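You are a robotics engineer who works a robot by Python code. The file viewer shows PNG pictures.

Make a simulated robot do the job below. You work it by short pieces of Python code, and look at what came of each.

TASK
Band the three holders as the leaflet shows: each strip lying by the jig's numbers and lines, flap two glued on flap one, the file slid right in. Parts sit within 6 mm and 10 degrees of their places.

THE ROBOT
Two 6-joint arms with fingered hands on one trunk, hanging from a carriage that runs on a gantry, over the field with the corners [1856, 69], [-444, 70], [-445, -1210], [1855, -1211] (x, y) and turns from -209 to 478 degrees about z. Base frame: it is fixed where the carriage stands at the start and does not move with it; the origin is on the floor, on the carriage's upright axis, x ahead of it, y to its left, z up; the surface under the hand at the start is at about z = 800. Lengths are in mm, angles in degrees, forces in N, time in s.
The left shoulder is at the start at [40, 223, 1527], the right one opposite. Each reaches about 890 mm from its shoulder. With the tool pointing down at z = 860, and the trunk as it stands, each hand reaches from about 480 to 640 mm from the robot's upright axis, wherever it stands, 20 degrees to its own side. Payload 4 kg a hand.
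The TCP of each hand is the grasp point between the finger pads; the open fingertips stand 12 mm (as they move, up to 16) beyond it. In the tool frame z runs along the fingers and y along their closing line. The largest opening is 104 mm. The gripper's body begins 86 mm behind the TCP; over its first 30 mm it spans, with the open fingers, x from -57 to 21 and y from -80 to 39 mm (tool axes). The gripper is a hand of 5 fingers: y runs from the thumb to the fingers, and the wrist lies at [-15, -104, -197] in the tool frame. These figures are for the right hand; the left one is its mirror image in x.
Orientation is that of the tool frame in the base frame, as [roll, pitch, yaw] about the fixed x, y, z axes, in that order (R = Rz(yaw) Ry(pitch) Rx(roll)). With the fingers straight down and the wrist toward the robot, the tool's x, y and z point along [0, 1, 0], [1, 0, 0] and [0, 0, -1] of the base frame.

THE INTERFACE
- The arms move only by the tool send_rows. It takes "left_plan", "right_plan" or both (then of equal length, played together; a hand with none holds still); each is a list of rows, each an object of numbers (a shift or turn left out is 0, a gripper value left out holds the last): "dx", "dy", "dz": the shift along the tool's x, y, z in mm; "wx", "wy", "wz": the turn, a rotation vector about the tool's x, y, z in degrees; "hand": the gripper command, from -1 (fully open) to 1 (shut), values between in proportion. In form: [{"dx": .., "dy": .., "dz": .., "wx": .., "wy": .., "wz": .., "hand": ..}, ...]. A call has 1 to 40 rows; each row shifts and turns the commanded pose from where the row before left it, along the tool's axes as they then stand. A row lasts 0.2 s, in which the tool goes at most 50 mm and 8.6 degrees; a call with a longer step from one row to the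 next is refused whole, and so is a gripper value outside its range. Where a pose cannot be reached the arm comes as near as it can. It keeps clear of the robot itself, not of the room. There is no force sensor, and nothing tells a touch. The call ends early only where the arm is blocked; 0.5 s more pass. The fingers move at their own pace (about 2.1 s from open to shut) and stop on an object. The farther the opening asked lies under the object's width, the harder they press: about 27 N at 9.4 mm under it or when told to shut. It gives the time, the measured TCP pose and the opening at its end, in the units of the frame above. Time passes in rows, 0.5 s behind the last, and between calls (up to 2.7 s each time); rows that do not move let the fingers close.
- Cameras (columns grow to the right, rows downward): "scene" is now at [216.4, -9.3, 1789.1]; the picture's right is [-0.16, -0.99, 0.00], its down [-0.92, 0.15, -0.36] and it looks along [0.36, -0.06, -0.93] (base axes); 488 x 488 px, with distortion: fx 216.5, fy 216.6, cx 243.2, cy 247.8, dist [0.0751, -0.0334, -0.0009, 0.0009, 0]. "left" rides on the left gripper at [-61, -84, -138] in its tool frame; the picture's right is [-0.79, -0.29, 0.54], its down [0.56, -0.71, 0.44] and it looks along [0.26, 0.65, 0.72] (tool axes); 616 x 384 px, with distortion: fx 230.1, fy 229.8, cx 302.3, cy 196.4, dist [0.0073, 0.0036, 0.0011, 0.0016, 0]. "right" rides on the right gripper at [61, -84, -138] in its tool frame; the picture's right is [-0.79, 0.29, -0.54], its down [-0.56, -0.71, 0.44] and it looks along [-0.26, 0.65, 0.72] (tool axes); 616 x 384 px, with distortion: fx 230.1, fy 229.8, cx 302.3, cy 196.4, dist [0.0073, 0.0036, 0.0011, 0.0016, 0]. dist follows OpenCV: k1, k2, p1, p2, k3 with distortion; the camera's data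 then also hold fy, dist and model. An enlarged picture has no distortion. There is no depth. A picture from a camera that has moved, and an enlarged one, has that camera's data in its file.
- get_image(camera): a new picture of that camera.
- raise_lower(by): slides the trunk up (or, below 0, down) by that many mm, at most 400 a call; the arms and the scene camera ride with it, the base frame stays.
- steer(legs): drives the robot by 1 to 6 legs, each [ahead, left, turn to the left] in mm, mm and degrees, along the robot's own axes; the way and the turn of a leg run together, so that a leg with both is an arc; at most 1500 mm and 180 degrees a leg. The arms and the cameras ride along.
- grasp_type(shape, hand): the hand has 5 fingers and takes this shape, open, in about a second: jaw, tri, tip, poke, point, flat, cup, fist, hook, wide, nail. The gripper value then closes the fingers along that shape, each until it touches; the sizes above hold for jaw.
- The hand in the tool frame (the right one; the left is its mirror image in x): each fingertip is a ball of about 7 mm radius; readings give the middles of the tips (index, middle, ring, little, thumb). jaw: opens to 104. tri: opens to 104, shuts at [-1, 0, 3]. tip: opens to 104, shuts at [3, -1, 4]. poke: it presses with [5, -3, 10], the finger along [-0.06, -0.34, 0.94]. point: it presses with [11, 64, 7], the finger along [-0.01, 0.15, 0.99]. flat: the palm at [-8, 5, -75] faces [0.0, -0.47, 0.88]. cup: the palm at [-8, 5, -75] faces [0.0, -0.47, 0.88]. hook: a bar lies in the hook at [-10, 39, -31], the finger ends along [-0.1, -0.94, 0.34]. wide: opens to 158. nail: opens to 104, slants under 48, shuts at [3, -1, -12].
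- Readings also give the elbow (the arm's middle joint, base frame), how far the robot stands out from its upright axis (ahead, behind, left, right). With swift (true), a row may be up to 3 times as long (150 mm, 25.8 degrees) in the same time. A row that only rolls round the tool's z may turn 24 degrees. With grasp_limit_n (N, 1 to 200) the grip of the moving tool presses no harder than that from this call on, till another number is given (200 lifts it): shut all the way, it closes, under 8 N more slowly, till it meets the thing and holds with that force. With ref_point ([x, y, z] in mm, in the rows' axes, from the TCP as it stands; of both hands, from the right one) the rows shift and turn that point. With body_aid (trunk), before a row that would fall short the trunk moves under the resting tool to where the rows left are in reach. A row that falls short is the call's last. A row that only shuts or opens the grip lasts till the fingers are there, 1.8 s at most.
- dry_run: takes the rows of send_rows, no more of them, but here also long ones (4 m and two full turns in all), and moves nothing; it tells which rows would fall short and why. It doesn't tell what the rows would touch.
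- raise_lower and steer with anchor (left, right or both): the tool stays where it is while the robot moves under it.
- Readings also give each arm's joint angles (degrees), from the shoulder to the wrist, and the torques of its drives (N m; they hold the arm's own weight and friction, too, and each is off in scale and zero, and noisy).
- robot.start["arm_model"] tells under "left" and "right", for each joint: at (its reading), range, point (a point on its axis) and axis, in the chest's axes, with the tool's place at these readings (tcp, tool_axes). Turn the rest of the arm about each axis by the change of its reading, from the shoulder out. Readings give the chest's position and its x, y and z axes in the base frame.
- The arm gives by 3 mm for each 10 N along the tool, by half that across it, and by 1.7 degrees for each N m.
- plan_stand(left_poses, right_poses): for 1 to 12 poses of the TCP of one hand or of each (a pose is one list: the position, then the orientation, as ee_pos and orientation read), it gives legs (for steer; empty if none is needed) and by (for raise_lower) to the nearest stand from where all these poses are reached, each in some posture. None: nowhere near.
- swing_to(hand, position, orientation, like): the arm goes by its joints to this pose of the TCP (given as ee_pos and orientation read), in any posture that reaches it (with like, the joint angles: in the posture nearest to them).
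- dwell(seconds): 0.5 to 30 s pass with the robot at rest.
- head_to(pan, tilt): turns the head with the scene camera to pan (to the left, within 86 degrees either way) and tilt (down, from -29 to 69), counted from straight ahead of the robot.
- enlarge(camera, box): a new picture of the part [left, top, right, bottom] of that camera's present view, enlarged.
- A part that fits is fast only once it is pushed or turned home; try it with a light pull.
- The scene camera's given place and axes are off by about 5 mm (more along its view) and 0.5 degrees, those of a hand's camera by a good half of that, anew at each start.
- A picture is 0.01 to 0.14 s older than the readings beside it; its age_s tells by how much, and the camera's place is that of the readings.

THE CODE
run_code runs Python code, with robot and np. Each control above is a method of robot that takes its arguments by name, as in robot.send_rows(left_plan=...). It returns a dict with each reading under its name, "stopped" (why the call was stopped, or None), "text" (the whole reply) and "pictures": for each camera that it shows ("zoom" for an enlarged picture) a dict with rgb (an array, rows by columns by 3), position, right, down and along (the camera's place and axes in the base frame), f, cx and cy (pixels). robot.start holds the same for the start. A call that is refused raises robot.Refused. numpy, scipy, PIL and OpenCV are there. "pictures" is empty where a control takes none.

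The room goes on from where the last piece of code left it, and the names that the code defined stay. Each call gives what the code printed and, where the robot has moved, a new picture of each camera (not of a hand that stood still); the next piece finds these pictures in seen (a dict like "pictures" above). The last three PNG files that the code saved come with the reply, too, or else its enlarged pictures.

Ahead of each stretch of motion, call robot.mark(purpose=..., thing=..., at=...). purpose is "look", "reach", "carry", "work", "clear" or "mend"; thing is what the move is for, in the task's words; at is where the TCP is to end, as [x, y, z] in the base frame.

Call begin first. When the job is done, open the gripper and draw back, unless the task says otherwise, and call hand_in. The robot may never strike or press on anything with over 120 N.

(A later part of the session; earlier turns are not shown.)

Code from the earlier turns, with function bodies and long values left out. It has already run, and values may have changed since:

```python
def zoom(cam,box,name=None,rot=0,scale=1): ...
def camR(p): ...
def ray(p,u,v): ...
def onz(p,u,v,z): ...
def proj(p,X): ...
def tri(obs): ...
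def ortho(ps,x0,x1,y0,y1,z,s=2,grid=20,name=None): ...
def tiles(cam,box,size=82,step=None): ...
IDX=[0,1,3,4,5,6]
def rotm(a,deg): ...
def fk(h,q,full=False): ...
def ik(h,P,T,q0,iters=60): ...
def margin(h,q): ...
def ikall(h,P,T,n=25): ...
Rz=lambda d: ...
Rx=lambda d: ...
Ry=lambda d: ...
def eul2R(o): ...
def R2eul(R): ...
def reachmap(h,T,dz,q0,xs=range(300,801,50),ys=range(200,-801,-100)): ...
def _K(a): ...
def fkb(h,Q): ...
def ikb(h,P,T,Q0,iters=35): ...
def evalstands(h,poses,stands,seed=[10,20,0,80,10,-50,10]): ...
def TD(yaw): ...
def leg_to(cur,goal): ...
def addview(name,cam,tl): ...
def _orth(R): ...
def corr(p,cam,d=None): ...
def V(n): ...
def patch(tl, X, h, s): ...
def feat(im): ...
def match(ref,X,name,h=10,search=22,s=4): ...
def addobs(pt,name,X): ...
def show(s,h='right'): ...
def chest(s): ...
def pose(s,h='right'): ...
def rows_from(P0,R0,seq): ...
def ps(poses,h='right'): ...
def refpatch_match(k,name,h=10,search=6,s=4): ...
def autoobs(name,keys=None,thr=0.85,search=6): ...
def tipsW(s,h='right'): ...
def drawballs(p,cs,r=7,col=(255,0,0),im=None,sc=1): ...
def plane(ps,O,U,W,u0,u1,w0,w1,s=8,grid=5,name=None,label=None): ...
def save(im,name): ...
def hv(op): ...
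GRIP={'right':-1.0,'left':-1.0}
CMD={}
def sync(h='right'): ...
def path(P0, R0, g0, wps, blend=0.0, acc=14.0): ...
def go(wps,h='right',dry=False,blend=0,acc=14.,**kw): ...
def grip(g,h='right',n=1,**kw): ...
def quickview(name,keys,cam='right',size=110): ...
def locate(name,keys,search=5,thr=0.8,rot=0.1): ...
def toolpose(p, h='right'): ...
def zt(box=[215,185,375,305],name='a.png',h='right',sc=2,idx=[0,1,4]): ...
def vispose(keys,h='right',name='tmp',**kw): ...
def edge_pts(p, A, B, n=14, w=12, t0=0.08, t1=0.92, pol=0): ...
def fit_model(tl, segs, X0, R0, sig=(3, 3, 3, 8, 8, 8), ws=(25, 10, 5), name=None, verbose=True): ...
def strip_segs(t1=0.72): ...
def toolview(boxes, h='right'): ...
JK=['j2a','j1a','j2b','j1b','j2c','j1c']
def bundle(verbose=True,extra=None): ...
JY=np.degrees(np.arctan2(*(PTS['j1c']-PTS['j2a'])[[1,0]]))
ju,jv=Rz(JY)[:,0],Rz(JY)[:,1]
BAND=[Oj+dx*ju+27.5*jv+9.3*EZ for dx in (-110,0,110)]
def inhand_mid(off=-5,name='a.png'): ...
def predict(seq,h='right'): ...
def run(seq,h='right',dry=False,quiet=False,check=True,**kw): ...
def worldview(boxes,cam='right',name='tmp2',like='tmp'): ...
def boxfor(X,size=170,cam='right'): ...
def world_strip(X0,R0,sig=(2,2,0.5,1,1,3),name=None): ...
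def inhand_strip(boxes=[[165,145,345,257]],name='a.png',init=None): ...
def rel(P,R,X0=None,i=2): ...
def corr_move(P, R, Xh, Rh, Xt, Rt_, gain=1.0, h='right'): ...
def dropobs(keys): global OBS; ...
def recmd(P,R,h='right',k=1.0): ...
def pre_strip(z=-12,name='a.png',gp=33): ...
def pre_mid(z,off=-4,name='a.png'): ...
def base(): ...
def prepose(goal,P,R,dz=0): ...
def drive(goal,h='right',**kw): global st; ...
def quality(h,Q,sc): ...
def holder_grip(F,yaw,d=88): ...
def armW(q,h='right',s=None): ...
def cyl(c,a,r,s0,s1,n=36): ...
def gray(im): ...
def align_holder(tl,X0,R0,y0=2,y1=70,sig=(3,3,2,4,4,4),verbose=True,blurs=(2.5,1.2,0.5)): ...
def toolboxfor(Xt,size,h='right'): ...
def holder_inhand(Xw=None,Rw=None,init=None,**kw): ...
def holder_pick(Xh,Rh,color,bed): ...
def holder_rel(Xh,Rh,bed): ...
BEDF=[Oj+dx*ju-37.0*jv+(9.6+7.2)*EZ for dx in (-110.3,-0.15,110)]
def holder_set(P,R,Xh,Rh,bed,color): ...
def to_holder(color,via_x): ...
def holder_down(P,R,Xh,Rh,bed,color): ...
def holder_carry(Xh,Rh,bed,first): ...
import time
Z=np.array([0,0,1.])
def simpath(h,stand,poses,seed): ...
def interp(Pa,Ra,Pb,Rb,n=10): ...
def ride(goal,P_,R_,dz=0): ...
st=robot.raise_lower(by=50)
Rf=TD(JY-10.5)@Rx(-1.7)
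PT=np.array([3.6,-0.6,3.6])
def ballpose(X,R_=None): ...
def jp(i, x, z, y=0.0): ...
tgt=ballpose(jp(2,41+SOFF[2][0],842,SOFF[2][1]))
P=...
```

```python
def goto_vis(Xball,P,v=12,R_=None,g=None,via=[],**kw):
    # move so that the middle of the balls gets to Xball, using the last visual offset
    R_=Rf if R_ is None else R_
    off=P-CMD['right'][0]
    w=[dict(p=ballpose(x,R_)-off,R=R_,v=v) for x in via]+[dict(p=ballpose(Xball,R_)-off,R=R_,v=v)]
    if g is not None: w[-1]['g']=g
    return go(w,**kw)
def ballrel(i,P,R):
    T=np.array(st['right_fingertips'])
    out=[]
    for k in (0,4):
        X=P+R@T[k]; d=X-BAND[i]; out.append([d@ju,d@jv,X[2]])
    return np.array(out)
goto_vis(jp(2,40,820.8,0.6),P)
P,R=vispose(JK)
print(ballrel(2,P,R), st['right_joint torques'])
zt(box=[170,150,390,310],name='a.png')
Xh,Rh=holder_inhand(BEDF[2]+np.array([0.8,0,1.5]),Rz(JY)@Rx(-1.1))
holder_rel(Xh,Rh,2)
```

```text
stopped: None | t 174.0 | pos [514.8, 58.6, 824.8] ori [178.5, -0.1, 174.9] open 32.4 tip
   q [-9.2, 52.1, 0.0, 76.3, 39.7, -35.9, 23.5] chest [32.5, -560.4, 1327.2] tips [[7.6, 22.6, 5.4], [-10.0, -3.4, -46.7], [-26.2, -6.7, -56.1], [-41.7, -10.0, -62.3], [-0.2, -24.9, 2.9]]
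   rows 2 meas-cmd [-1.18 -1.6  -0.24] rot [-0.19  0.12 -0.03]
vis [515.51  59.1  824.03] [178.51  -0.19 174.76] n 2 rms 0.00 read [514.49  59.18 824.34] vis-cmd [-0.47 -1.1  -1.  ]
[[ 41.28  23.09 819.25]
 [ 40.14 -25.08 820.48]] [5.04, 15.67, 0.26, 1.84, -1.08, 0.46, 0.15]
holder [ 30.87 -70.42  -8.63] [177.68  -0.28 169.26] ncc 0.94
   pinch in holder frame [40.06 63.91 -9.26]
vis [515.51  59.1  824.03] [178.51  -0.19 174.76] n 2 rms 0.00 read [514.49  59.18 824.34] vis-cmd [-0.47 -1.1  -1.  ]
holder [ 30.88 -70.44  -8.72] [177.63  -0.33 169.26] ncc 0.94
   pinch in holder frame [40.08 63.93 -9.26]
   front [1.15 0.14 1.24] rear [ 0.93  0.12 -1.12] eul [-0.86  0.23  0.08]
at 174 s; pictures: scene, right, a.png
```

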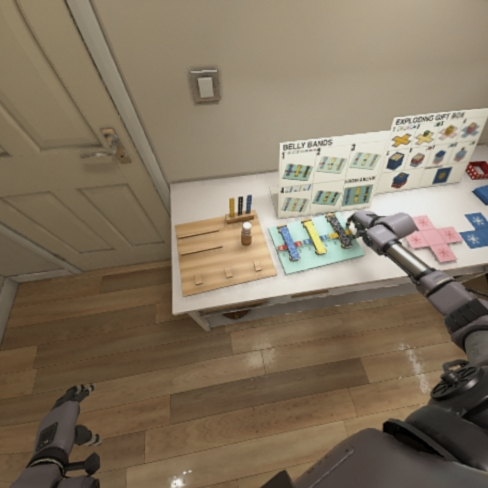

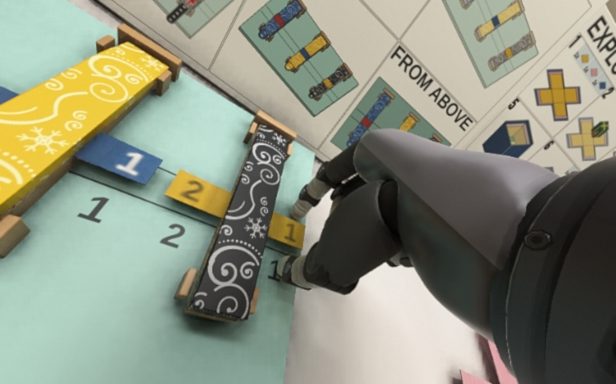

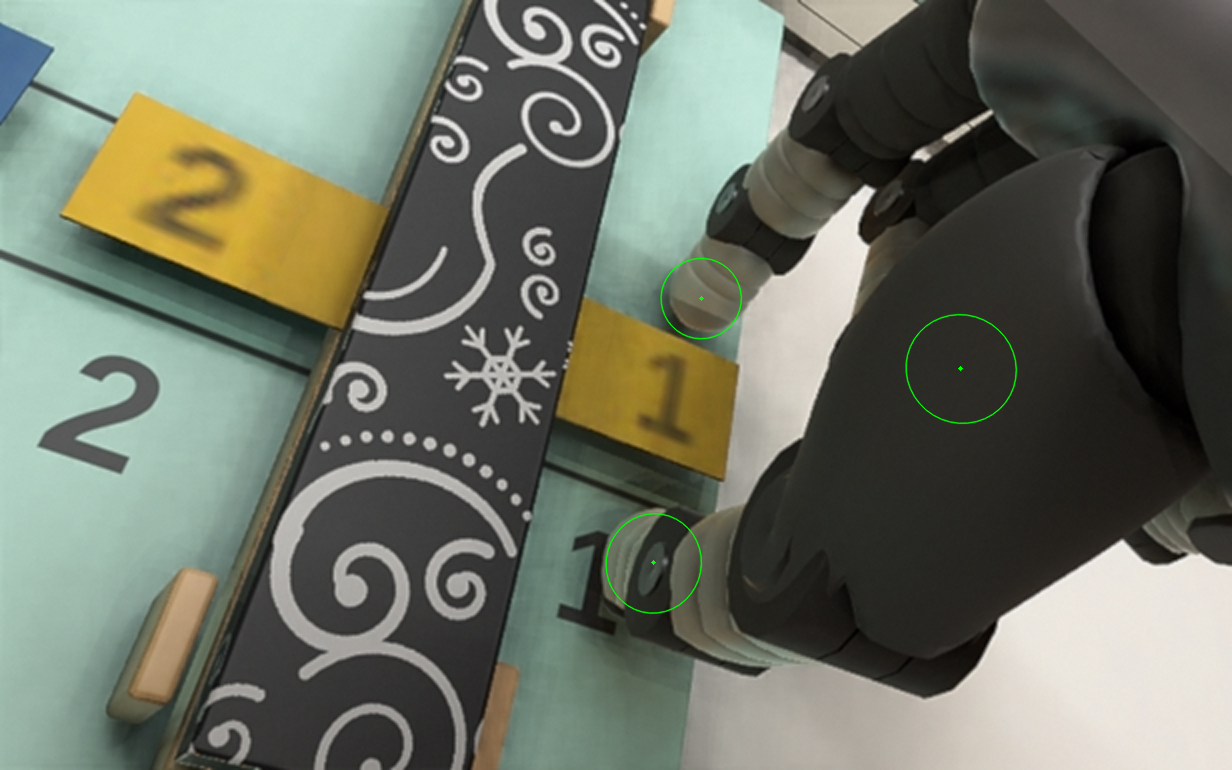

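```python
robot.mark(purpose='work',thing='flap one of the yellow strip',at=[float(v) for v in ballpose(jp(2,40,821,0.6)).round()])
go([dict(p=CMD['right'][0]+jv*1.4+Z*0.3,v=3,g=hv(26))],quiet=True,grasp_limit_n=4) if False else None
seq=[(CMD['right'][0]+jv*1.4+Z*0.3,CMD['right'][1],hv(27))]
seq+=[(seq[0][0],seq[0][1],hv(15))]
run(seq,grasp_limit_n=4)
P,R=vispose(JK)
print(ballrel(2,P,R), st['right_joint torques'])
zt(box=[170,150,390,310],name='a.png')
Xh,Rh=holder_inhand(BEDF[2]+np.array([0.8,0,1.5]),Rz(JY)@Rx(-1.1))
holder_rel(Xh,Rh,2)
```

```text
stopped: None | t 175.2 | pos [514.7, 61.2, 825.3] ori [178.5, -0.1, 174.9] open 15.1 tip
   q [-8.7, 51.9, 0.0, 75.9, 39.8, -36.1, 23.0] chest [32.4, -560.4, 1327.2] tips [[5.8, 7.9, 3.5], [-10.4, -3.3, -51.9], [-26.3, -7.7, -59.5], [-41.7, -9.2, -65.6], [-0.3, -14.1, 2.7]]
   rows 2 meas-cmd [-1.15 -0.39 -0.04] rot [-0.19  0.12 -0.03]
vis [515.27  61.42 824.11] [178.5   -0.17 174.8 ] n 2 rms 0.01 read [514.68  62.14 822.77] vis-cmd [-0.57 -0.17 -1.23]
[[ 40.3   10.61 820.83]
 [ 42.24 -12.15 821.04]] [4.65, 16.42, 0.16, 2.39, -1.01, 0.54, 0.17]
holder [ 34.28 -75.5   -8.29] [174.02   1.85 175.36] ncc 0.07
   pinch in holder frame [36.44 73.11 -5.28]
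vis [515.27  61.42 824.11] [178.5   -0.17 174.8 ] n 2 rms 0.01 read [514.68  62.14 822.77] vis-cmd [-0.57 -0.17 -1.23]
holder [ 36.66 -74.28  -2.15] [176.81   4.75 177.9 ] ncc 0.11
   pinch in holder frame [35.35 72.77 -4.46]
   front [-5.2  -0.08 -5.35] rear [18.8  -2.   -9.93] eul [-1.68 -4.63 -8.66]
at 175 s; pictures: scene, right, a.png
```

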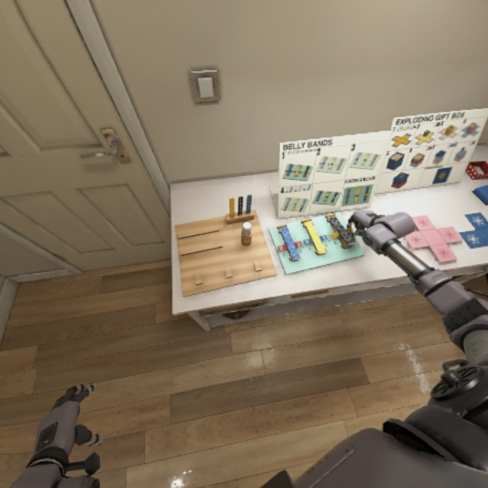

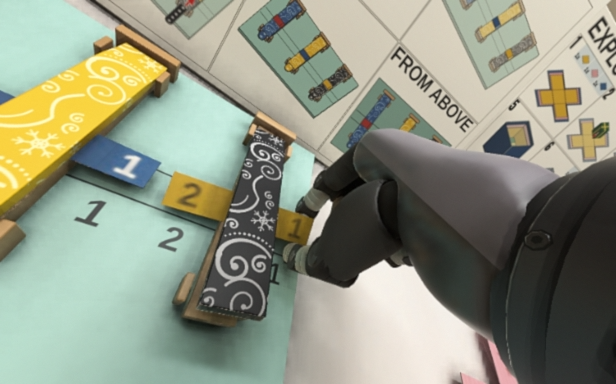

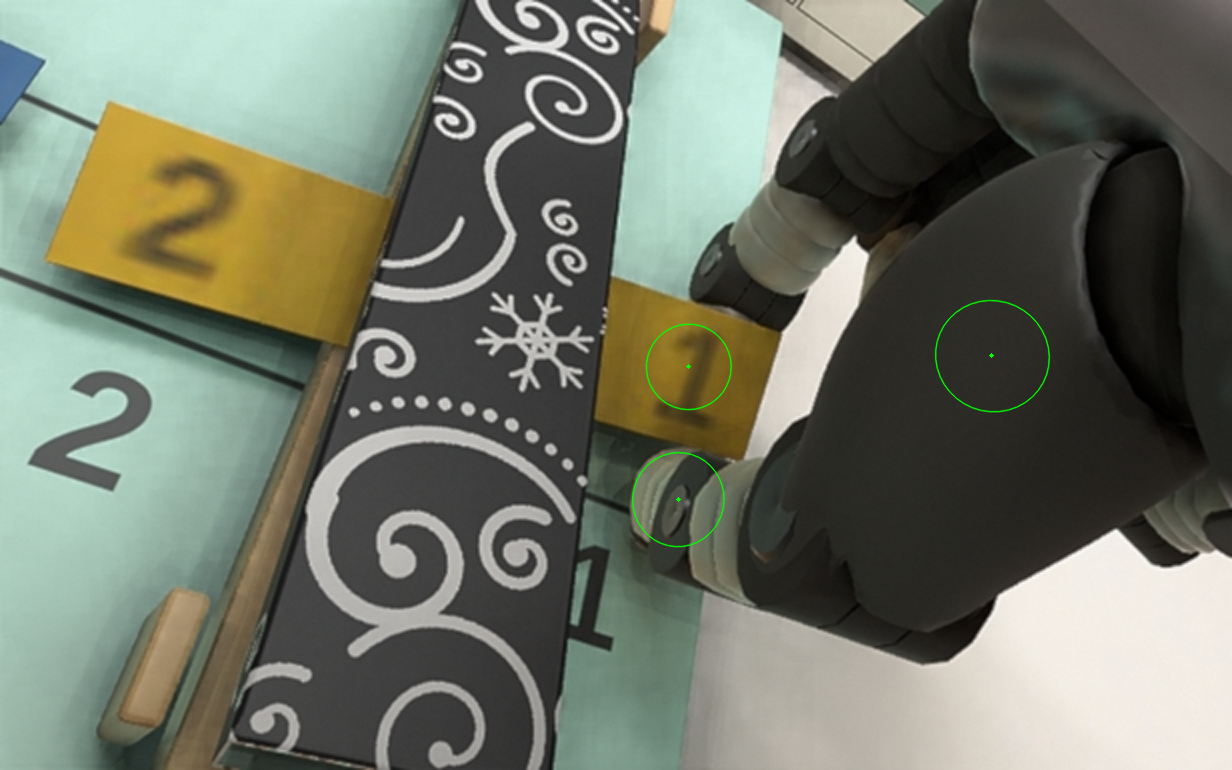

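```python
best=None
for dz,pitch,roll in [(8,-4,-5),(12,-5,-5),(15,-6,0),(10,-4,0),(18,-7,-5),(12,-5,-10)]:
    Xh,Rh=holder_inhand(BEDF[2]+np.array([0.8,0,dz]),Rz(JY)@Rx(pitch)@Ry(roll),blurs=(5,2.5,1.2,0.5),sig=(6,6,8,6,6,6))
    print(dz,pitch,roll)
    Xw=P+R@Xh; Rw=R@Rh
    print('   ',Rz(-JY)@(Xw-BEDF[2]),R2eul(Rz(-JY)@Rw))
zoom('scene',[322,205,372,255],'b.png',scale=2)
```

```text
holder [ 31.29 -71.01 -31.8 ] [168.37   3.79 167.45] ncc 0.98
   pinch in holder frame [ 40.1   69.03 -24.53]
8 -4 -5
    [ 0.62  1.36 24.37] [-10.13  -3.95   1.81]
holder [ 31.23 -70.96 -31.59] [168.49   3.76 167.43] ncc 0.98
   pinch in holder frame [ 40.09  68.88 -24.44]
12 -5 -5
    [ 0.68  1.4  24.16] [-10.01  -3.92   1.83]
holder [ 31.2  -70.91 -31.4 ] [168.58   3.69 167.43] ncc 0.98
   pinch in holder frame [ 40.11  68.75 -24.33]
15 -6 0
    [ 0.73  1.45 23.97] [-9.92 -3.85  1.84]
holder [ 31.28 -71.   -31.73] [168.41   3.77 167.45] ncc 0.98
   pinch in holder frame [ 40.1   68.99 -24.49]
10 -4 0
    [ 0.63  1.37 24.3 ] [-10.09  -3.93   1.81]
holder [ 31.16 -70.86 -31.19] [168.69   3.7  167.43] ncc 0.97
   pinch in holder frame [ 40.07  68.63 -24.27]
18 -7 -5
    [ 0.77  1.5  23.76] [-9.81 -3.86  1.83]
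holder [ 31.24 -70.97 -31.6 ] [168.48   3.76 167.44] ncc 0.98
   pinch in holder frame [ 40.09  68.9  -24.45]
12 -5 -10
    [ 0.68  1.4  24.18] [-10.02  -3.92   1.82]
at 175 s; pictures: b.png
```

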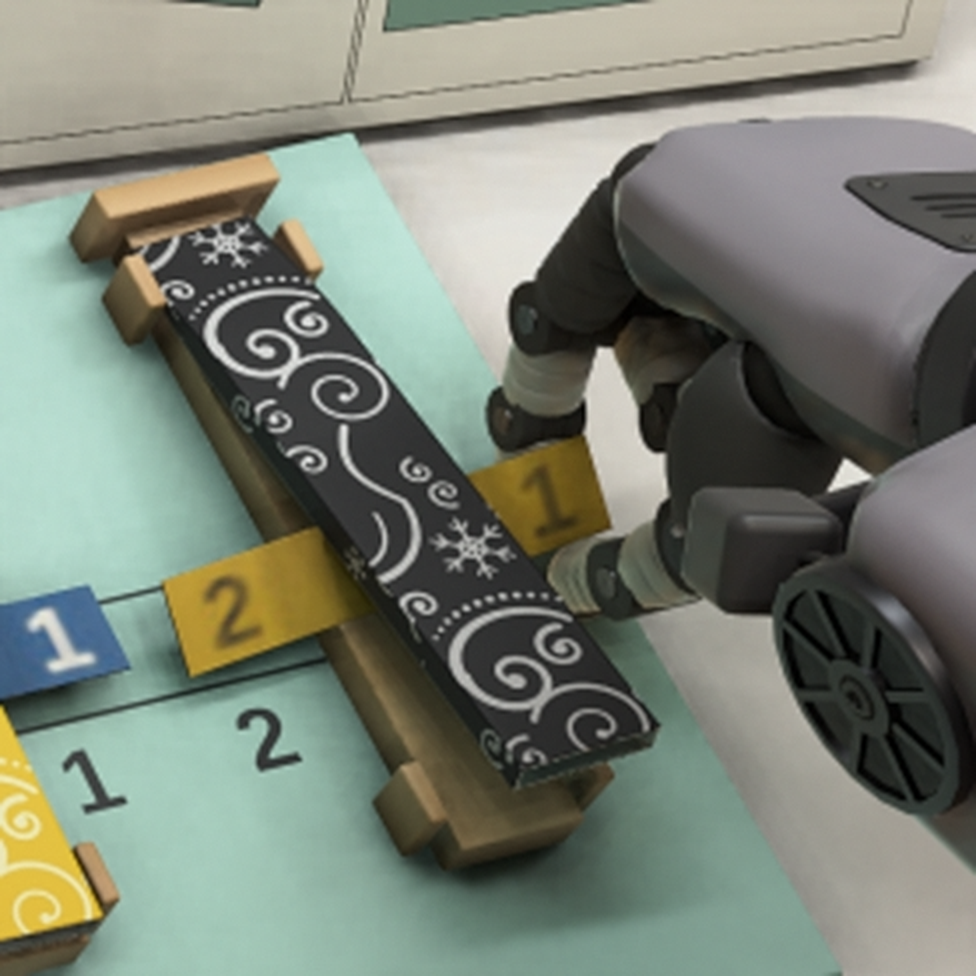

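```python
robot.mark(purpose='mend',thing='yellow strip and black holder',at=[float(v) for v in CMD['right'][0].round()])
Pc,Rc=CMD['right']
run([(Pc,Rc,hv(o)) for o in (18.3,21.6,24.9,33)])
P,R=vispose(JK)
print(ballrel(2,P,R), st['right_joint torques'])
zt(box=[170,150,390,310],name='a.png')
Xh,Rh=holder_inhand(BEDF[2]+np.array([0.8,0,1.5]),Rz(JY)@Rx(-1.1),blurs=(5,2.5,1.2,0.5),sig=(6,6,8,6,6,6))
holder_rel(Xh,Rh,2)
tl=worldview([[160,160,320,270]])
im=plane(tl,jp(2,0,822.6),ju,jv,-60,60,-30,30,s=9,grid=5,name='b.png')
```

```text
stopped: None | t 176.8 | pos [514.7, 61.2, 825.4] ori [178.5, -0.1, 174.9] open 33.6 tip
   q [-8.7, 51.9, 0.0, 75.9, 39.8, -36.1, 23.0] chest [32.4, -560.4, 1327.2] tips [[7.8, 23.5, 4.5], [-10.6, -3.3, -46.7], [-25.9, -7.6, -54.6], [-42.0, -9.8, -61.2], [-0.2, -24.0, 3.2]]
   rows 4 meas-cmd [-1.15 -0.39  0.06] rot [-0.19  0.12 -0.03]
vis [515.39  61.31 824.32] [178.5   -0.16 174.78] n 3 rms 0.01 read [514.69  62.14 822.88] vis-cmd [-0.46 -0.28 -1.01]
[[ 41.33  26.2  820.46]
 [ 40.4  -21.97 820.5 ]] [4.78, 15.99, 0.17, 2.47, -0.98, 0.56, 0.17]
holder [ 32.08 -73.23  -8.52] [177.73  -0.25 169.79] ncc 0.94
   pinch in holder frame [41.16 66.81 -9.1 ]
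vis [515.39  61.31 824.33] [178.5   -0.16 174.78] n 3 rms 0.01 read [514.69  62.14 822.88] vis-cmd [-0.46 -0.28 -1.01]
holder [ 32.07 -73.2   -8.42] [177.79  -0.3  169.78] ncc 0.94
   pinch in holder frame [41.16 66.76 -9.03]
   front [-0.43 -0.15  1.15] rear [ 0.74 -0.16 -0.79] eul [-0.71  0.19 -0.43]
at 177 s; pictures: scene, right, a.png, b.png
```

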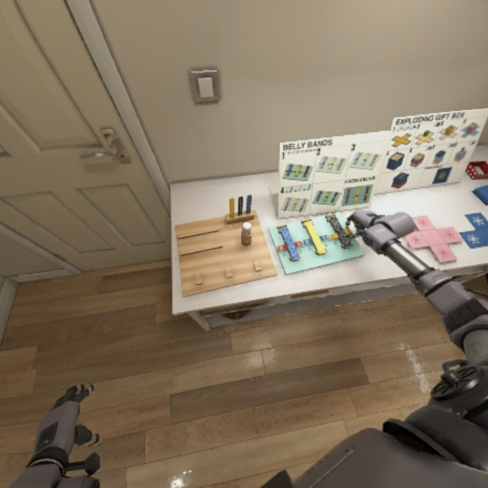

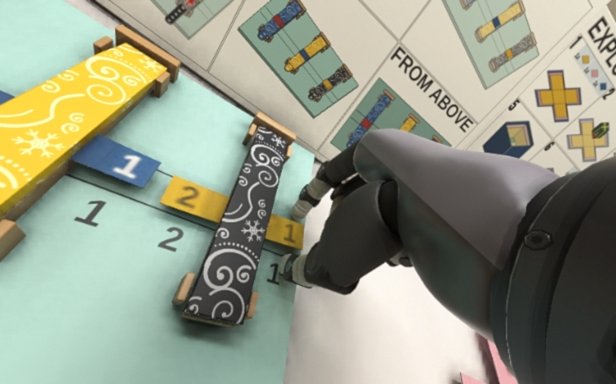

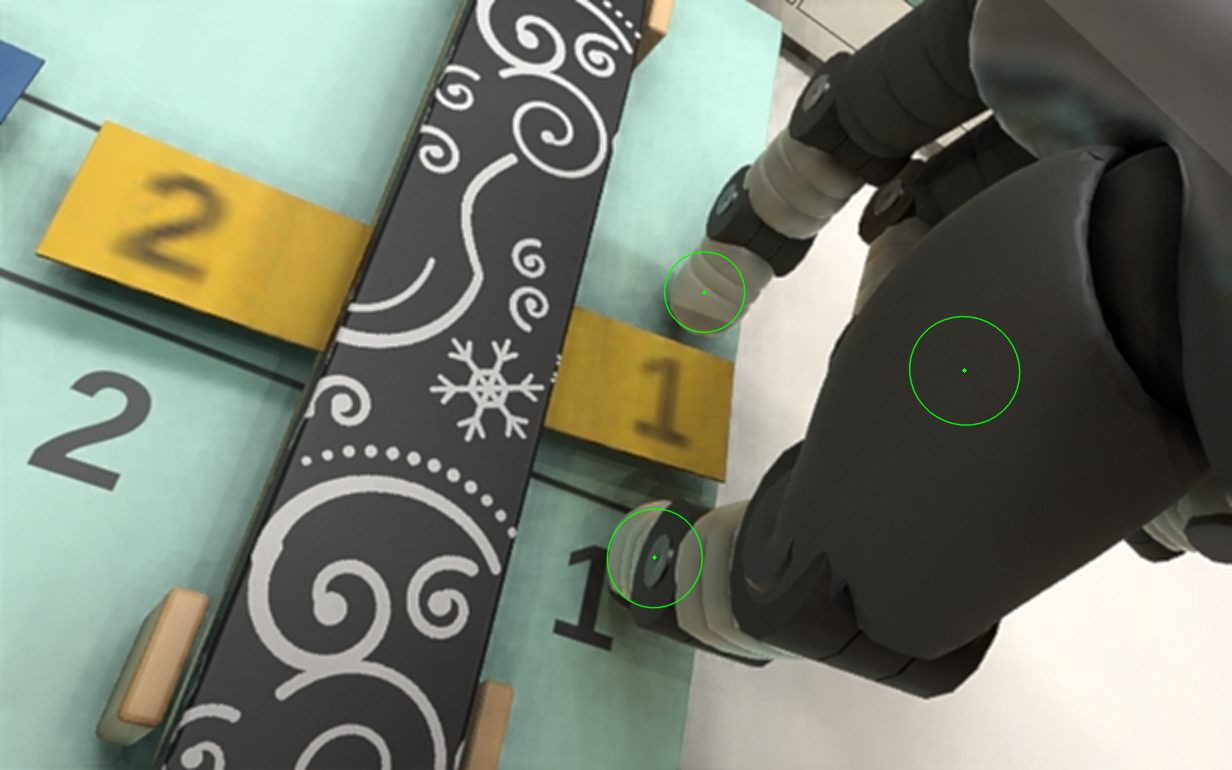

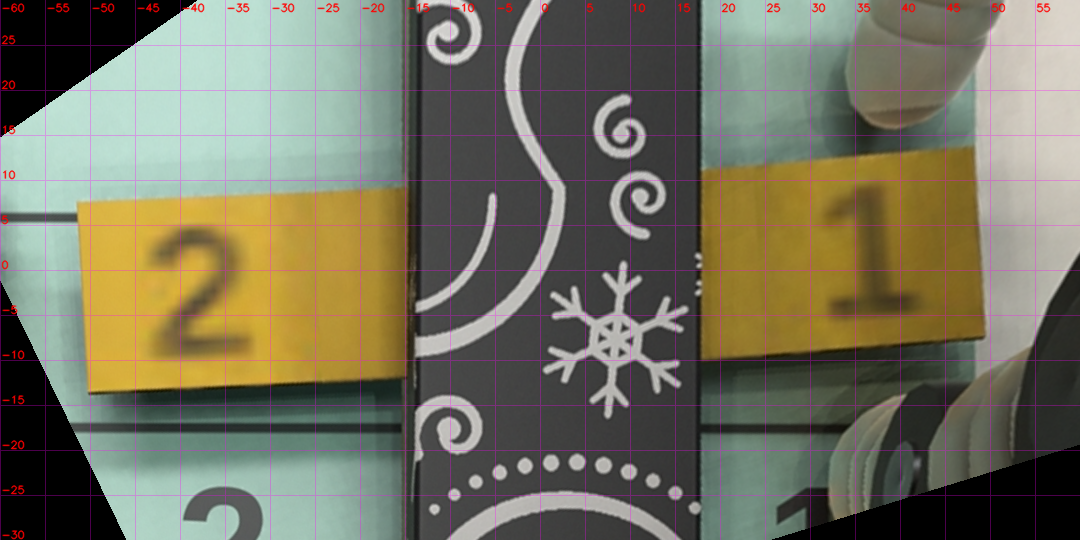

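```python
import cv2
from PIL import Image
def handcaps(shape,o=33,h='right'):
    y=o/2+7
    C=[((-15,-104,-197),(-15,-104,-197),50),
       ((-30,-62,-160),(-34,12,-92),24),((-2,-62,-160),(0,15,-92),24),
       ((5,-45,-125),(5,-48,-70),20),
       ((66,-92,-148),(66,-92,-148),26),((60,-92,-150),(10,-100,-185),16)]
    for x in (-10,-29,-47):
        C+=[((x,26,-80),(x,22,-36+0.25*x),11),((x,22,-36+0.25*x),(x*0.9,-2,-30+0.35*x),10),((x*0.9,-2,-30+0.35*x),(x*0.88,-6,-47+0.3*x),8)]
    if shape=='tip':
        C+=[((12,29,-78),(10,y+16,-38),12),((10,y+16,-38),(8,y+8,-13),10),((8,y+8,-13),(7,y,4),7.5),
            ((5,-48,-70),(2,-y-14,-25),13),((2,-y-14,-25),(0,-y,3),8.5)]
    elif shape=='poke':
        C+=[((12,29,-78),(8,12,-35),12),((8,12,-35),(5.4,-0.6,3.4),8),((5,-48,-70),(-5,-25,-35),12)]
    elif shape=='point':
        C+=[((12,29,-78),(12,55,-42),12),((12,55,-42),(11,63,0),8),((5,-48,-70),(-5,-25,-35),12)]
    A=np.array([c[0] for c in C],float);B=np.array([c[1] for c in C],float);r=np.array([c[2] for c in C],float)
    if h=='left': A[:,0]*=-1;B[:,0]*=-1
    return A,B,r
def spheres(caps,n=4):
    A,B,r=caps
    t=np.linspace(0,1,n)
    S=(A[:,None]*(1-t)[None,:,None]+B[:,None]*t[None,:,None]).reshape(-1,3)
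    return S,np.repeat(r,n)
def overlay(p,S,r,name,sc=2):
    im=cv2.resize(np.array(p['rgb']),None,fx=sc,fy=sc,interpolation=cv2.INTER_CUBIC).copy()
    for X,rr in zip(S,r):
        d=(X-np.array(p['position']))@np.array(p['along'])
        if d<20: continue
        u=np.array(proj(p,X)).ravel()
        cv2.circle(im,(int(u[0]*sc),int(u[1]*sc)),int(rr*p['f']/d*sc),(0,255,0),1)
    Image.fromarray(im).save(name)
pz=robot.enlarge(camera='scene',box=[335,185,445,295])['pictures']['zoom']
S,r=spheres(handcaps('tip',33),3)
overlay(pz,P+S@R.T,r,'a.png')
Image.fromarray(np.array(pz['rgb'])).resize((976,976),Image.BICUBIC).save('b.png')
print(armW(st['right_joint angles']))
print(st['right_elbow'])
```

```text
(array([516.24,  61.32, 825.45]), array([[-1.  ,  0.09,  0.  ],
       [ 0.09,  1.  ,  0.03],
       [ 0.  ,  0.03, -1.  ]]), array([[ 161.38, -469.91, 1327.2 ],
       [ 227.58, -445.36, 1327.2 ],
       [ 307.08, -426.11, 1264.2 ],
       [ 482.2 , -353.27, 1112.74],
       [ 492.92, -261.28, 1066.75],
       [ 521.41,  -49.05, 1019.94],
       [ 524.48,  -15.  ,  976.88]]), array([[ 0.94,  0.35,  0.  ],
       [ 0.34, -0.93,  0.15],
       [ 0.  ,  0.  ,  0.  ],
       [ 0.54,  0.33,  0.78],
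       [-0.15,  0.94, -0.3 ],
       [ 0.94,  0.22,  0.24],
       [ 0.06,  0.62, -0.78]]))
[481.4, -356.5, 1111.8]
at 177 s; pictures: a.png, b.png
```

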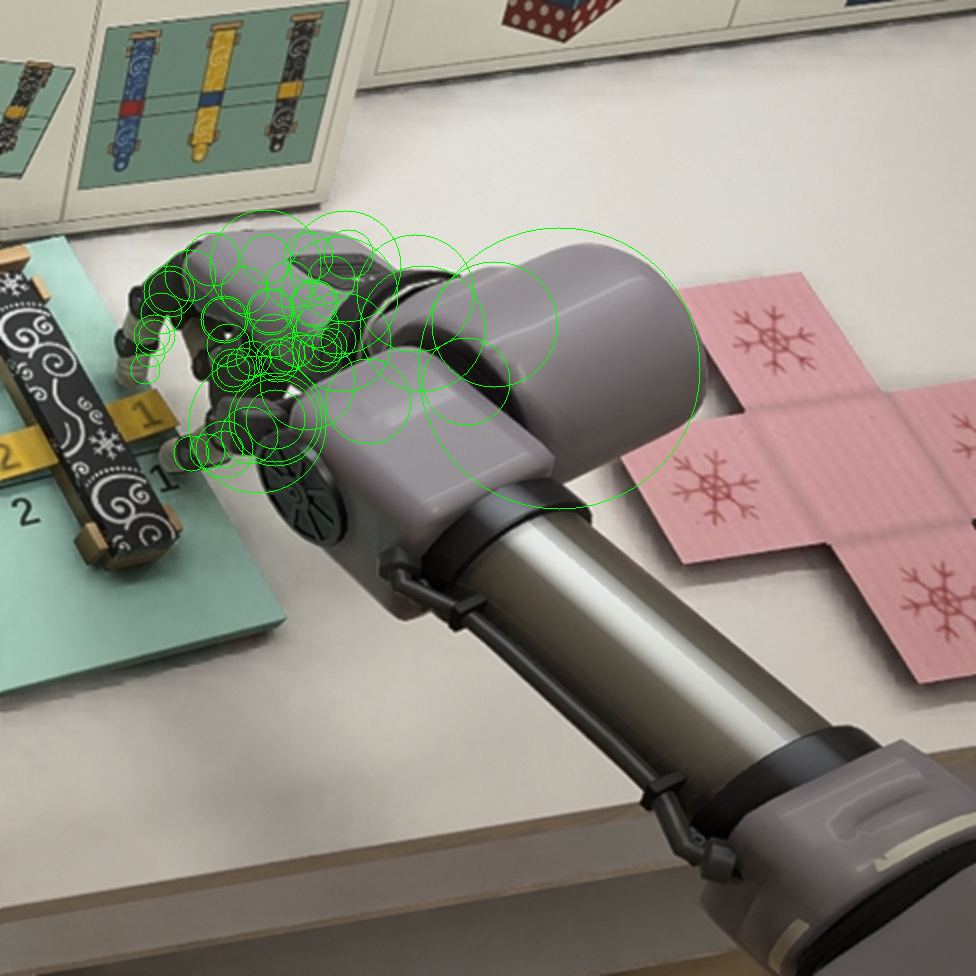

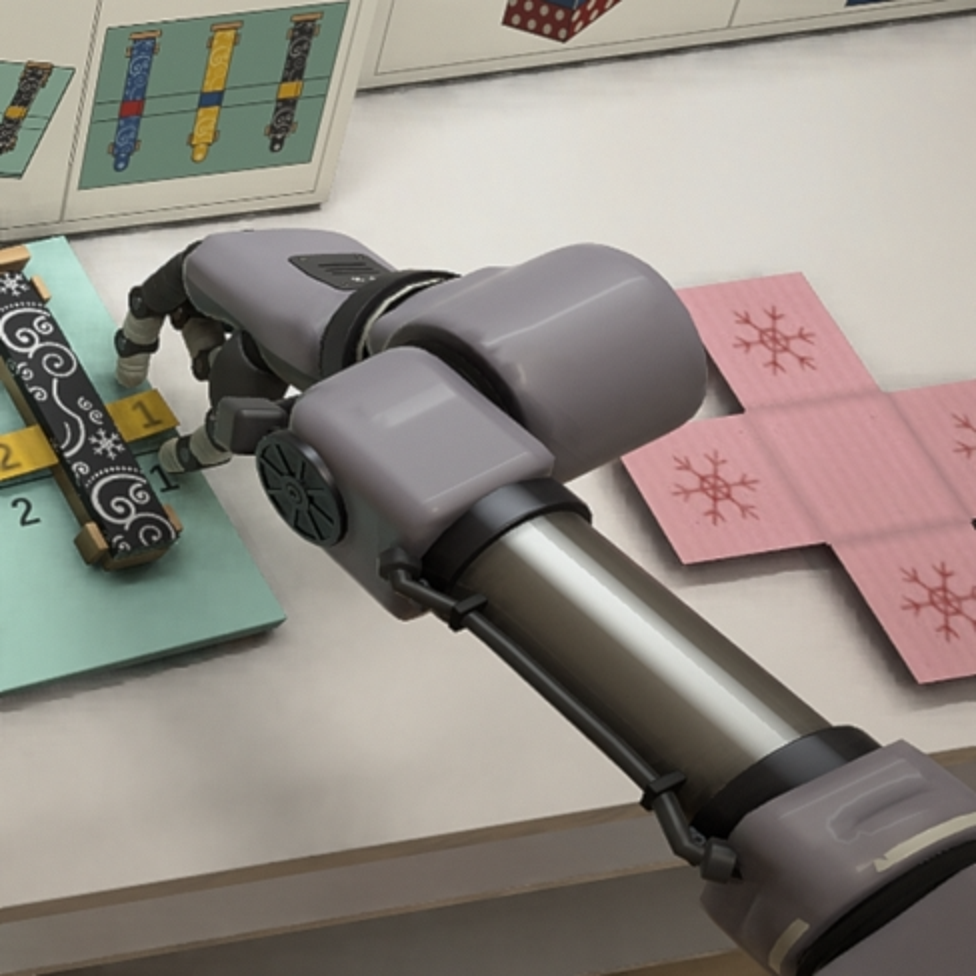

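```python
def fakest(stand):
    x,y,hd,z=stand
    Rc=Rz(hd)
    return {'chest position':[x,y,z],'chest axes':Rc.T.tolist()}
qL=np.array(st['left_joint angles'])
print(qL, armW(qL,'left')[0], st['left_ee_pos'])
print(robot.start['arm_model']['left']['range'])
sync('left')
def dry_joint(h,qs):
    seq=[]
    for q in qs:
        a=armW(np.array(q,float),h); seq.append((a[0],a[1],GRIP[h]))
    rows=rows_from(*CMD[h],seq)
    return robot.dry_run(**{h+'_plan':rows})['text']
for j1,j4 in ((10,90),(25,80),(40,70),(55,60),(40,100),(25,110)):
    q1=np.array([j1,15,0,j4,10,-60,10.])
    qs=[qL+(q1-qL)*t for t in np.linspace(0.1,1,10)]
    for j2 in range(12,-23,-2):
        q=q1.copy(); q[1]=j2; qs.append(q)
    t=dry_joint('left',qs)
    print(j1,j4,t.split('\n')[0][:260])
print([ (k+11,j2) for k,j2 in enumerate(range(12,-23,-2))])
```

```text
[-34.4  30.5   0.  141.5  10.1 -68.   25.4] [-381.   -383.14  920.69] [-381.5, -384.7, 920.5]
[[-66.0, 170.0], [-23.0, 147.0], [0.0, 0.0], [2.0, 144.0], [-164.0, 164.0], [-115.0, 115.0], [-172.0, 172.0]]
10 90 left hand would fall short: row 23, 24, 25, 26, 27, 28 (row 23: the arm would meet the robot's body; short by 8.0 mm and 1.0 degrees; the last pose is in reach with the trunk moved by -50.0 mm; with body_aid the robot looks for a place from which the rows are 
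25 80 left hand would fall short: row 24, 25, 26, 27, 28 (row 24: the arm would meet the robot's body; short by 5.0 mm and 0.0 degrees; the last pose is in reach with the trunk moved by -50.0 mm; with body_aid the robot looks for a place from which the rows are in r
40 70 left hand would fall short: row 27, 28 (row 27: the arm would meet the robot's body; short by 9.0 mm and 1.0 degrees; the last pose is in reach with the trunk moved by 100.0 mm; with body_aid the robot looks for a place from which the rows are in reach)
55 60 every row is in reach
40 100 left hand would fall short: row 27, 28 (row 27: the arm would meet the robot's body; short by 7.0 mm and 1.0 degrees; another posture of the arm reaches the last pose; with body_aid the robot looks for a place from which the rows are in reach)
25 110 left hand would fall short: row 25, 26, 27, 28 (row 25: the arm would meet the robot's body; short by 15.0 mm and 2.0 degrees; the last pose is in reach with the trunk moved by 50.0 mm; with body_aid the robot looks for a place from which the rows are in reach
[(11, 12), (12, 10), (13, 8), (14, 6), (15, 4), (16, 2), (17, 0), (18, -2), (19, -4), (20, -6), (21, -8), (22, -10), (23, -12), (24, -14), (25, -16), (26, -18), (27, -20), (28, -22)]
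at 177 s; pictures: scene
```

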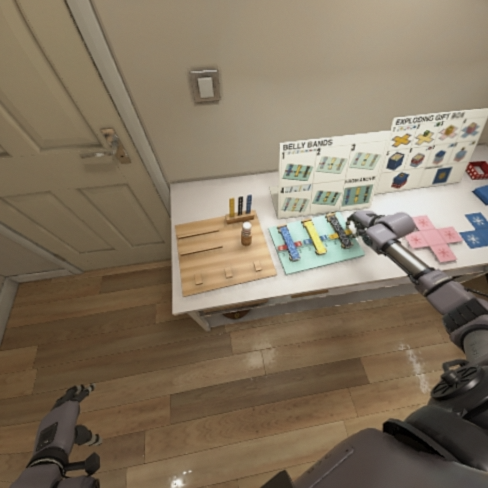

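```python
r=ikb('left',np.array([[500,100,-400.]]),np.array([Rz(-90)@TD(-45)]),np.array([[10,20,0,80,10,-50,10.]]))
print(len(r),[np.shape(x) for x in r],r)
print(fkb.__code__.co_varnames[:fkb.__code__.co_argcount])
o=fkb('left',r[0]); print([np.shape(x) for x in o])
o2=fk('left',r[0][0],True); print([np.shape(x) for x in o2]); print(o2)
print(IDX)
```

```text
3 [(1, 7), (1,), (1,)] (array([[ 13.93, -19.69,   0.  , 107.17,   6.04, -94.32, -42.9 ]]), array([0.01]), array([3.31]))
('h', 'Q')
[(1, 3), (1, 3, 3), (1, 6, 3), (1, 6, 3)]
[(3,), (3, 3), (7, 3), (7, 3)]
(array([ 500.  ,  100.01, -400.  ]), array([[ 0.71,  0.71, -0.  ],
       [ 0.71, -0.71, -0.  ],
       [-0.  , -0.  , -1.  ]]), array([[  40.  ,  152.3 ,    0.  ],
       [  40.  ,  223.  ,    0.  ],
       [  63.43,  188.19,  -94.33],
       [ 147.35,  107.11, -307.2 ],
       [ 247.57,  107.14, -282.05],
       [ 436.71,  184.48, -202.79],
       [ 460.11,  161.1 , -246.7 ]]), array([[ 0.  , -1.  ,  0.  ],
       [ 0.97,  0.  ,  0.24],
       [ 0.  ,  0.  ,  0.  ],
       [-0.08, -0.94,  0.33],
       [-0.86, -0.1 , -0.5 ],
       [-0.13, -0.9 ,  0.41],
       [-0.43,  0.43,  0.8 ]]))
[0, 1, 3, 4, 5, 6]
at 177 s; pictures: none, as the robot has not moved
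```

```python
def armspheres(h,Q,stand_arr):
    # Q n x7, stand_arr n x4 -> spheres n x m x 3
    p,Rm,pts,ax=fkb(h,Q)
    d=ax[:,4]*(1 if h=='left' else -1)
    W=pts[:,4]; E=pts[:,2]; F=pts[:,3]; Sh=pts[:,1]
    L=[W+d*25,W+d*52]; rr=[44,42]
    for t in (0.25,0.5,0.75): L.append((W+d*35)*(1-t)+F*t); rr.append(36)
    L+=[F,(F+E)/2,E,(E+Sh)/2]; rr+=[52,55,58,55]
    S=np.stack(L,1)
    a=np.radians(stand_arr[:,2]); c,s=np.cos(a)[:,None],np.sin(a)[:,None]
    Sw=np.stack([c*S[...,0]-s*S[...,1]+stand_arr[:,0:1],s*S[...,0]+c*S[...,1]+stand_arr[:,1:2],S[...,2]+stand_arr[:,3:4]],-1)
    return Sw,np.array(rr,float)
def RzB(a):
    a=np.radians(a);c,s=np.cos(a),np.sin(a);M=np.zeros((len(a),3,3));M[:,0,0]=c;M[:,0,1]=-s;M[:,1,0]=s;M[:,1,1]=c;M[:,2,2]=1;return M
def RxB(a):
    a=np.radians(a);c,s=np.cos(a),np.sin(a);M=np.zeros((len(a),3,3));M[:,1,1]=c;M[:,1,2]=-s;M[:,2,1]=s;M[:,2,2]=c;M[:,0,0]=1;return M
def RyB(a):
    a=np.radians(a);c,s=np.cos(a),np.sin(a);M=np.zeros((len(a),3,3));M[:,0,0]=c;M[:,0,2]=s;M[:,2,0]=-s;M[:,2,2]=c;M[:,1,1]=1;return M
def ikw(h,Pw,Rw,stand_arr,seed):
    Rc=RzB(stand_arr[:,2]); o=stand_arr[:,[0,1,3]]
    Pc=np.einsum('nji,nj->ni',Rc,Pw-o); Tc=np.einsum('nji,njk->nik',Rc,Rw)
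    Q0=np.broadcast_to(np.array(seed,float),(len(Pw),7)).copy()
    Q,en,mg=ikb(h,Pc,Tc,Q0)
    return Q,en,mg
def qual2(Q,en,mg):
    j1,j2,j4,j5,j6,j7=[Q[:,i] for i in IDX]
    j2min=np.where(j1>10,-10-np.clip(j1-15,0,40)*0.3,-10+(10-j1)*0.4)
    m=np.minimum.reduce([(j2-j2min)*2,(j4-44)*1.0,(135-j4),(78-j2),(108-np.abs(j6)),(np.abs(j6)-12),150-np.abs(j5),160-np.abs(j7),mg*2])
    return np.where(en<0.5,m,-50-en*0.2)
GLUE=np.array([82.7,92.3])
def obst(S,r,glue=True):
    # clearance of spheres S (n x m x 3) to fixed things
    x,y,z=S[...,0],S[...,1],S[...,2]
    d=[np.where((y>-150-r)&(x>-200-r),z-r-np.where((y>-75-r)&(x>190-r)&(x<545+r),831,np.where(x<190,820,808)),999)]
    d.append(np.hypot(np.clip(225-x,0,None),np.clip(175-y+(z-804)*0.15,0,None))-r)
    if glue: d.append(np.hypot(np.hypot(x-GLUE[0],y-GLUE[1]).clip(20,None)-20,np.clip(z-930,0,None))-r)
    d.append(np.sqrt(np.clip(np.abs(x-78)-50,0,None)**2+np.clip(np.abs(y-206)-6,0,None)**2+np.clip(z-960,0,None)**2)-r)
    return np.minimum.reduce(d)
def pairclear(Sa,ra,Sb,rb):
    D=np.sqrt(np.maximum((Sa**2).sum(-1)[:,:,None]+(Sb**2).sum(-1)[:,None,:]-2*np.einsum('nik,njk->nij',Sa,Sb),0))-ra[None,:,None]-rb[None,None,:]
    return D.min((1,2))
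def formation(X,bed,side,ypin,shape='poke',detail=False,glue=True):
    # side=+1: right hand folds flap 1, left pins; side=-1 mirrored
    n=len(X); stand=X[:,:4]
    hf,hp=('right','left') if side>0 else ('left','right')
    RL=RzB(X[:,4])@TD(0)@RxB(X[:,5])@RyB(X[:,6])
    tipL={'poke':np.array([5.4,-0.6,3.4]),'point':np.array([11,63,0.])}[shape]*np.array([-side,1,1])
    PL=jp(bed,0,837,ypin)-RL@tipL
    QL,en,mg=ikw(hp,PL,RL,stand,[30,0,0,80,0,-60,0]); qL_=qual2(QL,en,mg)
    SL,rL=spheres(handcaps(shape,0,hp),3); keep=np.linalg.norm(SL-tipL,axis=1)>25
    SLw=PL[:,None]+np.einsum('nij,mj->nmi',RL,SL)
    A,ra=armspheres(hp,QL,stand)
    ob=np.minimum(obst(SLw[:,keep],rL[keep],glue).min(1),obst(A,ra,glue).min(1))
    SLw=np.concatenate([SLw,A],1); rL=np.r_[rL,ra]
    RR=Rz(JY)@RyB(X[:,7]*side)@TD(-10.5*side)@Rx(-1.7)
    qs=[];cl=[];QR=[]
    for (x,z,o) in ((43,820.5,33),(20,845,2),(4,838,2)):
        PR=jp(bed,x*side,z)-RR@(PT*np.array([side,1,1]))
        Q,en,mg=ikw(hf,PR,RR,stand,[30,0,0,80,0,-60,0]); qs.append(qual2(Q,en,mg)); QR.append(Q)
        SR,rR=spheres(handcaps('tip',o,hf),3); keep=SR[:,2]<-30
        SRw=PR[:,None]+np.einsum('nij,mj->nmi',RR,SR)
        A,ra=armspheres(hf,Q,stand)
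        ob=np.minimum(ob,np.minimum(obst(SRw[:,keep],rR[keep],glue).min(1),obst(A,ra,glue).min(1)))
        cl.append(pairclear(SLw,rL,np.concatenate([SRw,A],1),np.r_[rR,ra]))
    qR_=np.minimum.reduce(qs); cl=np.minimum.reduce(cl)
    if detail: return dict(qpin=qL_,qfold=qR_,clear=cl,obst=ob,QL=QL,QR=np.array(QR))
    return np.minimum.reduce([qL_,qR_,cl*0.8,ob*1.2])
def cem(fun,mu,sd,lo,hi,it=10,n=300,seed=0):
    rng=np.random.default_rng(seed); mu=np.array(mu,float); C=np.diag(np.array(sd,float)**2); best=(-1e9,None)
    for k in range(it):
        X=np.clip(rng.multivariate_normal(mu,C,n),lo,hi)
        if best[1] is not None: X[0]=best[1]
        s=fun(X); o=np.argsort(-s)[:max(n//8,10)]
        if s[o[0]]>best[0]: best=(s[o[0]],X[o[0]].copy())
        d=X[o]-mu; C=0.75*(d.T@d/len(o))+0.25*C; mu=X[o].mean(0)
    return best
t=time.time()
for shape in ('poke','point'):
  for ypin in (40,-45):
    f=lambda X:formation(X,2,1,ypin,shape)
    s,x=cem(f,[380,-600,80,1200,-70,-25,0,20],[80,60,15,60,25,15,15,10],[-300,-900,30,1000,-130,-60,-50,0],[900,-420,130,1400,0,20,50,35],it=12,n=250)
    print(shape,ypin,round(s,1),x.round(),round(time.time()-t)); d=formation(x[None],2,1,ypin,shape,True); print({k:np.round(v).tolist() for k,v in d.items()})
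```

```text
poke 40 10.1 [ 306. -619.   81. 1071.  -38.  -25.  -27.   24.] 8
{'qpin': [13.0], 'qfold': [12.0], 'clear': [13.0], 'obst': [8.0], 'QL': [[52.0, -15.0, 0.0, 61.0, 35.0, -63.0, -19.0]], 'QR': [[[51.0, -10.0, 0.0, 70.0, 12.0, -85.0, 13.0]], [[52.0, -13.0, 0.0, 72.0, 9.0, -88.0, 14.0]], [[51.0, -15.0, 0.0, 72.0, 7.0, -87.0, 15.0]]]}
poke -45 9.6 [ 522. -700.   99. 1018.  -50.  -38.   -4.   25.] 17
{'qpin': [14.0], 'qfold': [13.0], 'clear': [12.0], 'obst': [8.0], 'QL': [[53.0, -14.0, 0.0, 67.0, 48.0, -70.0, -46.0]], 'QR': [[[60.0, -11.0, 0.0, 61.0, 0.0, -80.0, 30.0]], [[63.0, -14.0, 0.0, 59.0, -2.0, -81.0, 32.0]], [[63.0, -15.0, 0.0, 57.0, -3.0, -80.0, 33.0]]]}
point 40 10.1 [ 183. -550.   69. 1108.  -67.   -5.  -20.   24.] 24
{'qpin': [16.0], 'qfold': [15.0], 'clear': [13.0], 'obst': [8.0], 'QL': [[54.0, -12.0, 0.0, 60.0, 31.0, -88.0, -25.0]], 'QR': [[[50.0, -8.0, 0.0, 68.0, 21.0, -86.0, 1.0]], [[50.0, -11.0, 0.0, 72.0, 18.0, -89.0, 4.0]], [[48.0, -13.0, 0.0, 73.0, 16.0, -89.0, 4.0]]]}
point -45 13.4 [ 345. -666.   86. 1030. -108.  -12.   36.   18.] 33
{'qpin': [16.0], 'qfold': [14.0], 'clear': [17.0], 'obst': [11.0], 'QL': [[57.0, -14.0, 0.0, 66.0, 42.0, -87.0, -91.0]], 'QR': [[[59.0, -10.0, 0.0, 62.0, 4.0, -84.0, 15.0]], [[61.0, -13.0, 0.0, 62.0, 1.0, -86.0, 17.0]], [[60.0, -15.0, 0.0, 62.0, -0.0, -85.0, 17.0]]]}
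at 177 s; pictures: none, as the robot has not moved
```

```python
def obst(S,r,glue=True):
    x,y,z=S[...,0],S[...,1],S[...,2]
    u=(x-BAND[1][0])*ju[0]+(y-BAND[1][1])*ju[1]; v=(x-BAND[1][0])*jv[0]+(y-BAND[1][1])*jv[1]
    def box(du,dv,top): return np.sqrt(np.clip(du,0,None)**2+np.clip(dv,0,None)**2+np.clip(z-top,0,None)**2)-r
    d=[box(-200-x,-150-y,806),box(np.abs(x)-175,np.abs(y-75)-150,818),box(np.abs(u)-165,np.abs(v)-112,813),box(np.abs(u)-160,np.abs(v)-12,824)]
    for c in (-110,0,110): d.append(box(np.abs(u-c)-21,np.abs(v-18)-84,832))
    d.append(np.hypot(np.clip(225-x,0,None),np.clip(175-y+(z-804)*0.15,0,None))-r)
    if glue: d.append(np.hypot(np.hypot(x-GLUE[0],y-GLUE[1]).clip(20,None)-20,np.clip(z-930,0,None))-r)
    d.append(np.sqrt(np.clip(np.abs(x-78)-50,0,None)**2+np.clip(np.abs(y-206)-6,0,None)**2+np.clip(z-960,0,None)**2)-r)
    return np.minimum.reduce(d)
t=time.time(); RES={}
for shape in ('poke','point'):
  for ypin in (40,-45):
    f=lambda X:formation(X,0,1,ypin,shape)
    s,x=cem(f,[150,-650,85,1060,-65,-20,0,22],[80,50,12,40,25,15,20,8],[-300,-900,30,950,-130,-60,-50,0],[900,-420,130,1400,0,20,50,40],it=15,n=250)
    RES[shape,ypin]=x
    print(shape,ypin,round(s,1),x.round(),round(time.time()-t)); d=formation(x[None],0,1,ypin,shape,True); print({k:np.round(v).tolist() for k,v in d.items()})
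```

```text
poke 40 9.9 [ 150. -684.   87. 1003.  -19.  -29.  -38.   20.] 8
{'qpin': [14.0], 'qfold': [12.0], 'clear': [12.0], 'obst': [8.0], 'QL': [[56.0, -15.0, 0.0, 59.0, 38.0, -55.0, -8.0]], 'QR': [[[61.0, -11.0, 0.0, 64.0, 4.0, -87.0, 18.0]], [[63.0, -14.0, 0.0, 64.0, 2.0, -89.0, 19.0]], [[62.0, -16.0, 0.0, 64.0, -0.0, -88.0, 20.0]]]}
poke -45 12.9 [ 387. -716.  108. 1023.  -43.  -53.   -5.   17.] 17
{'qpin': [14.0], 'qfold': [13.0], 'clear': [17.0], 'obst': [11.0], 'QL': [[51.0, -14.0, 0.0, 62.0, 67.0, -61.0, -60.0]], 'QR': [[[58.0, -12.0, 0.0, 63.0, -12.0, -83.0, 34.0]], [[62.0, -14.0, 0.0, 59.0, -14.0, -83.0, 36.0]], [[62.0, -15.0, 0.0, 57.0, -15.0, -81.0, 37.0]]]}
point 40 9.9 [ 212. -689.   93. 1025.  -17.   -4.  -36.   20.] 26
{'qpin': [10.0], 'qfold': [12.0], 'clear': [12.0], 'obst': [8.0], 'QL': [[58.0, -17.0, 0.0, 61.0, 26.0, -80.0, 8.0]], 'QR': [[[56.0, -12.0, 0.0, 69.0, -0.0, -86.0, 22.0]], [[58.0, -14.0, 0.0, 68.0, -3.0, -88.0, 23.0]], [[58.0, -16.0, 0.0, 67.0, -4.0, -87.0, 24.0]]]}
point -45 13.4 [  95. -659.   84.  998. -115.  -17.   32.   17.] 35
{'qpin': [16.0], 'qfold': [14.0], 'clear': [17.0], 'obst': [11.0], 'QL': [[61.0, -13.0, 0.0, 61.0, 50.0, -92.0, -89.0]], 'QR': [[[59.0, -9.0, 0.0, 70.0, 5.0, -92.0, 14.0]], [[61.0, -12.0, 0.0, 71.0, 3.0, -94.0, 15.0]], [[60.0, -14.0, 0.0, 71.0, 1.0, -93.0, 15.0]]]}
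at 177 s; pictures: none, as the robot has not moved
```

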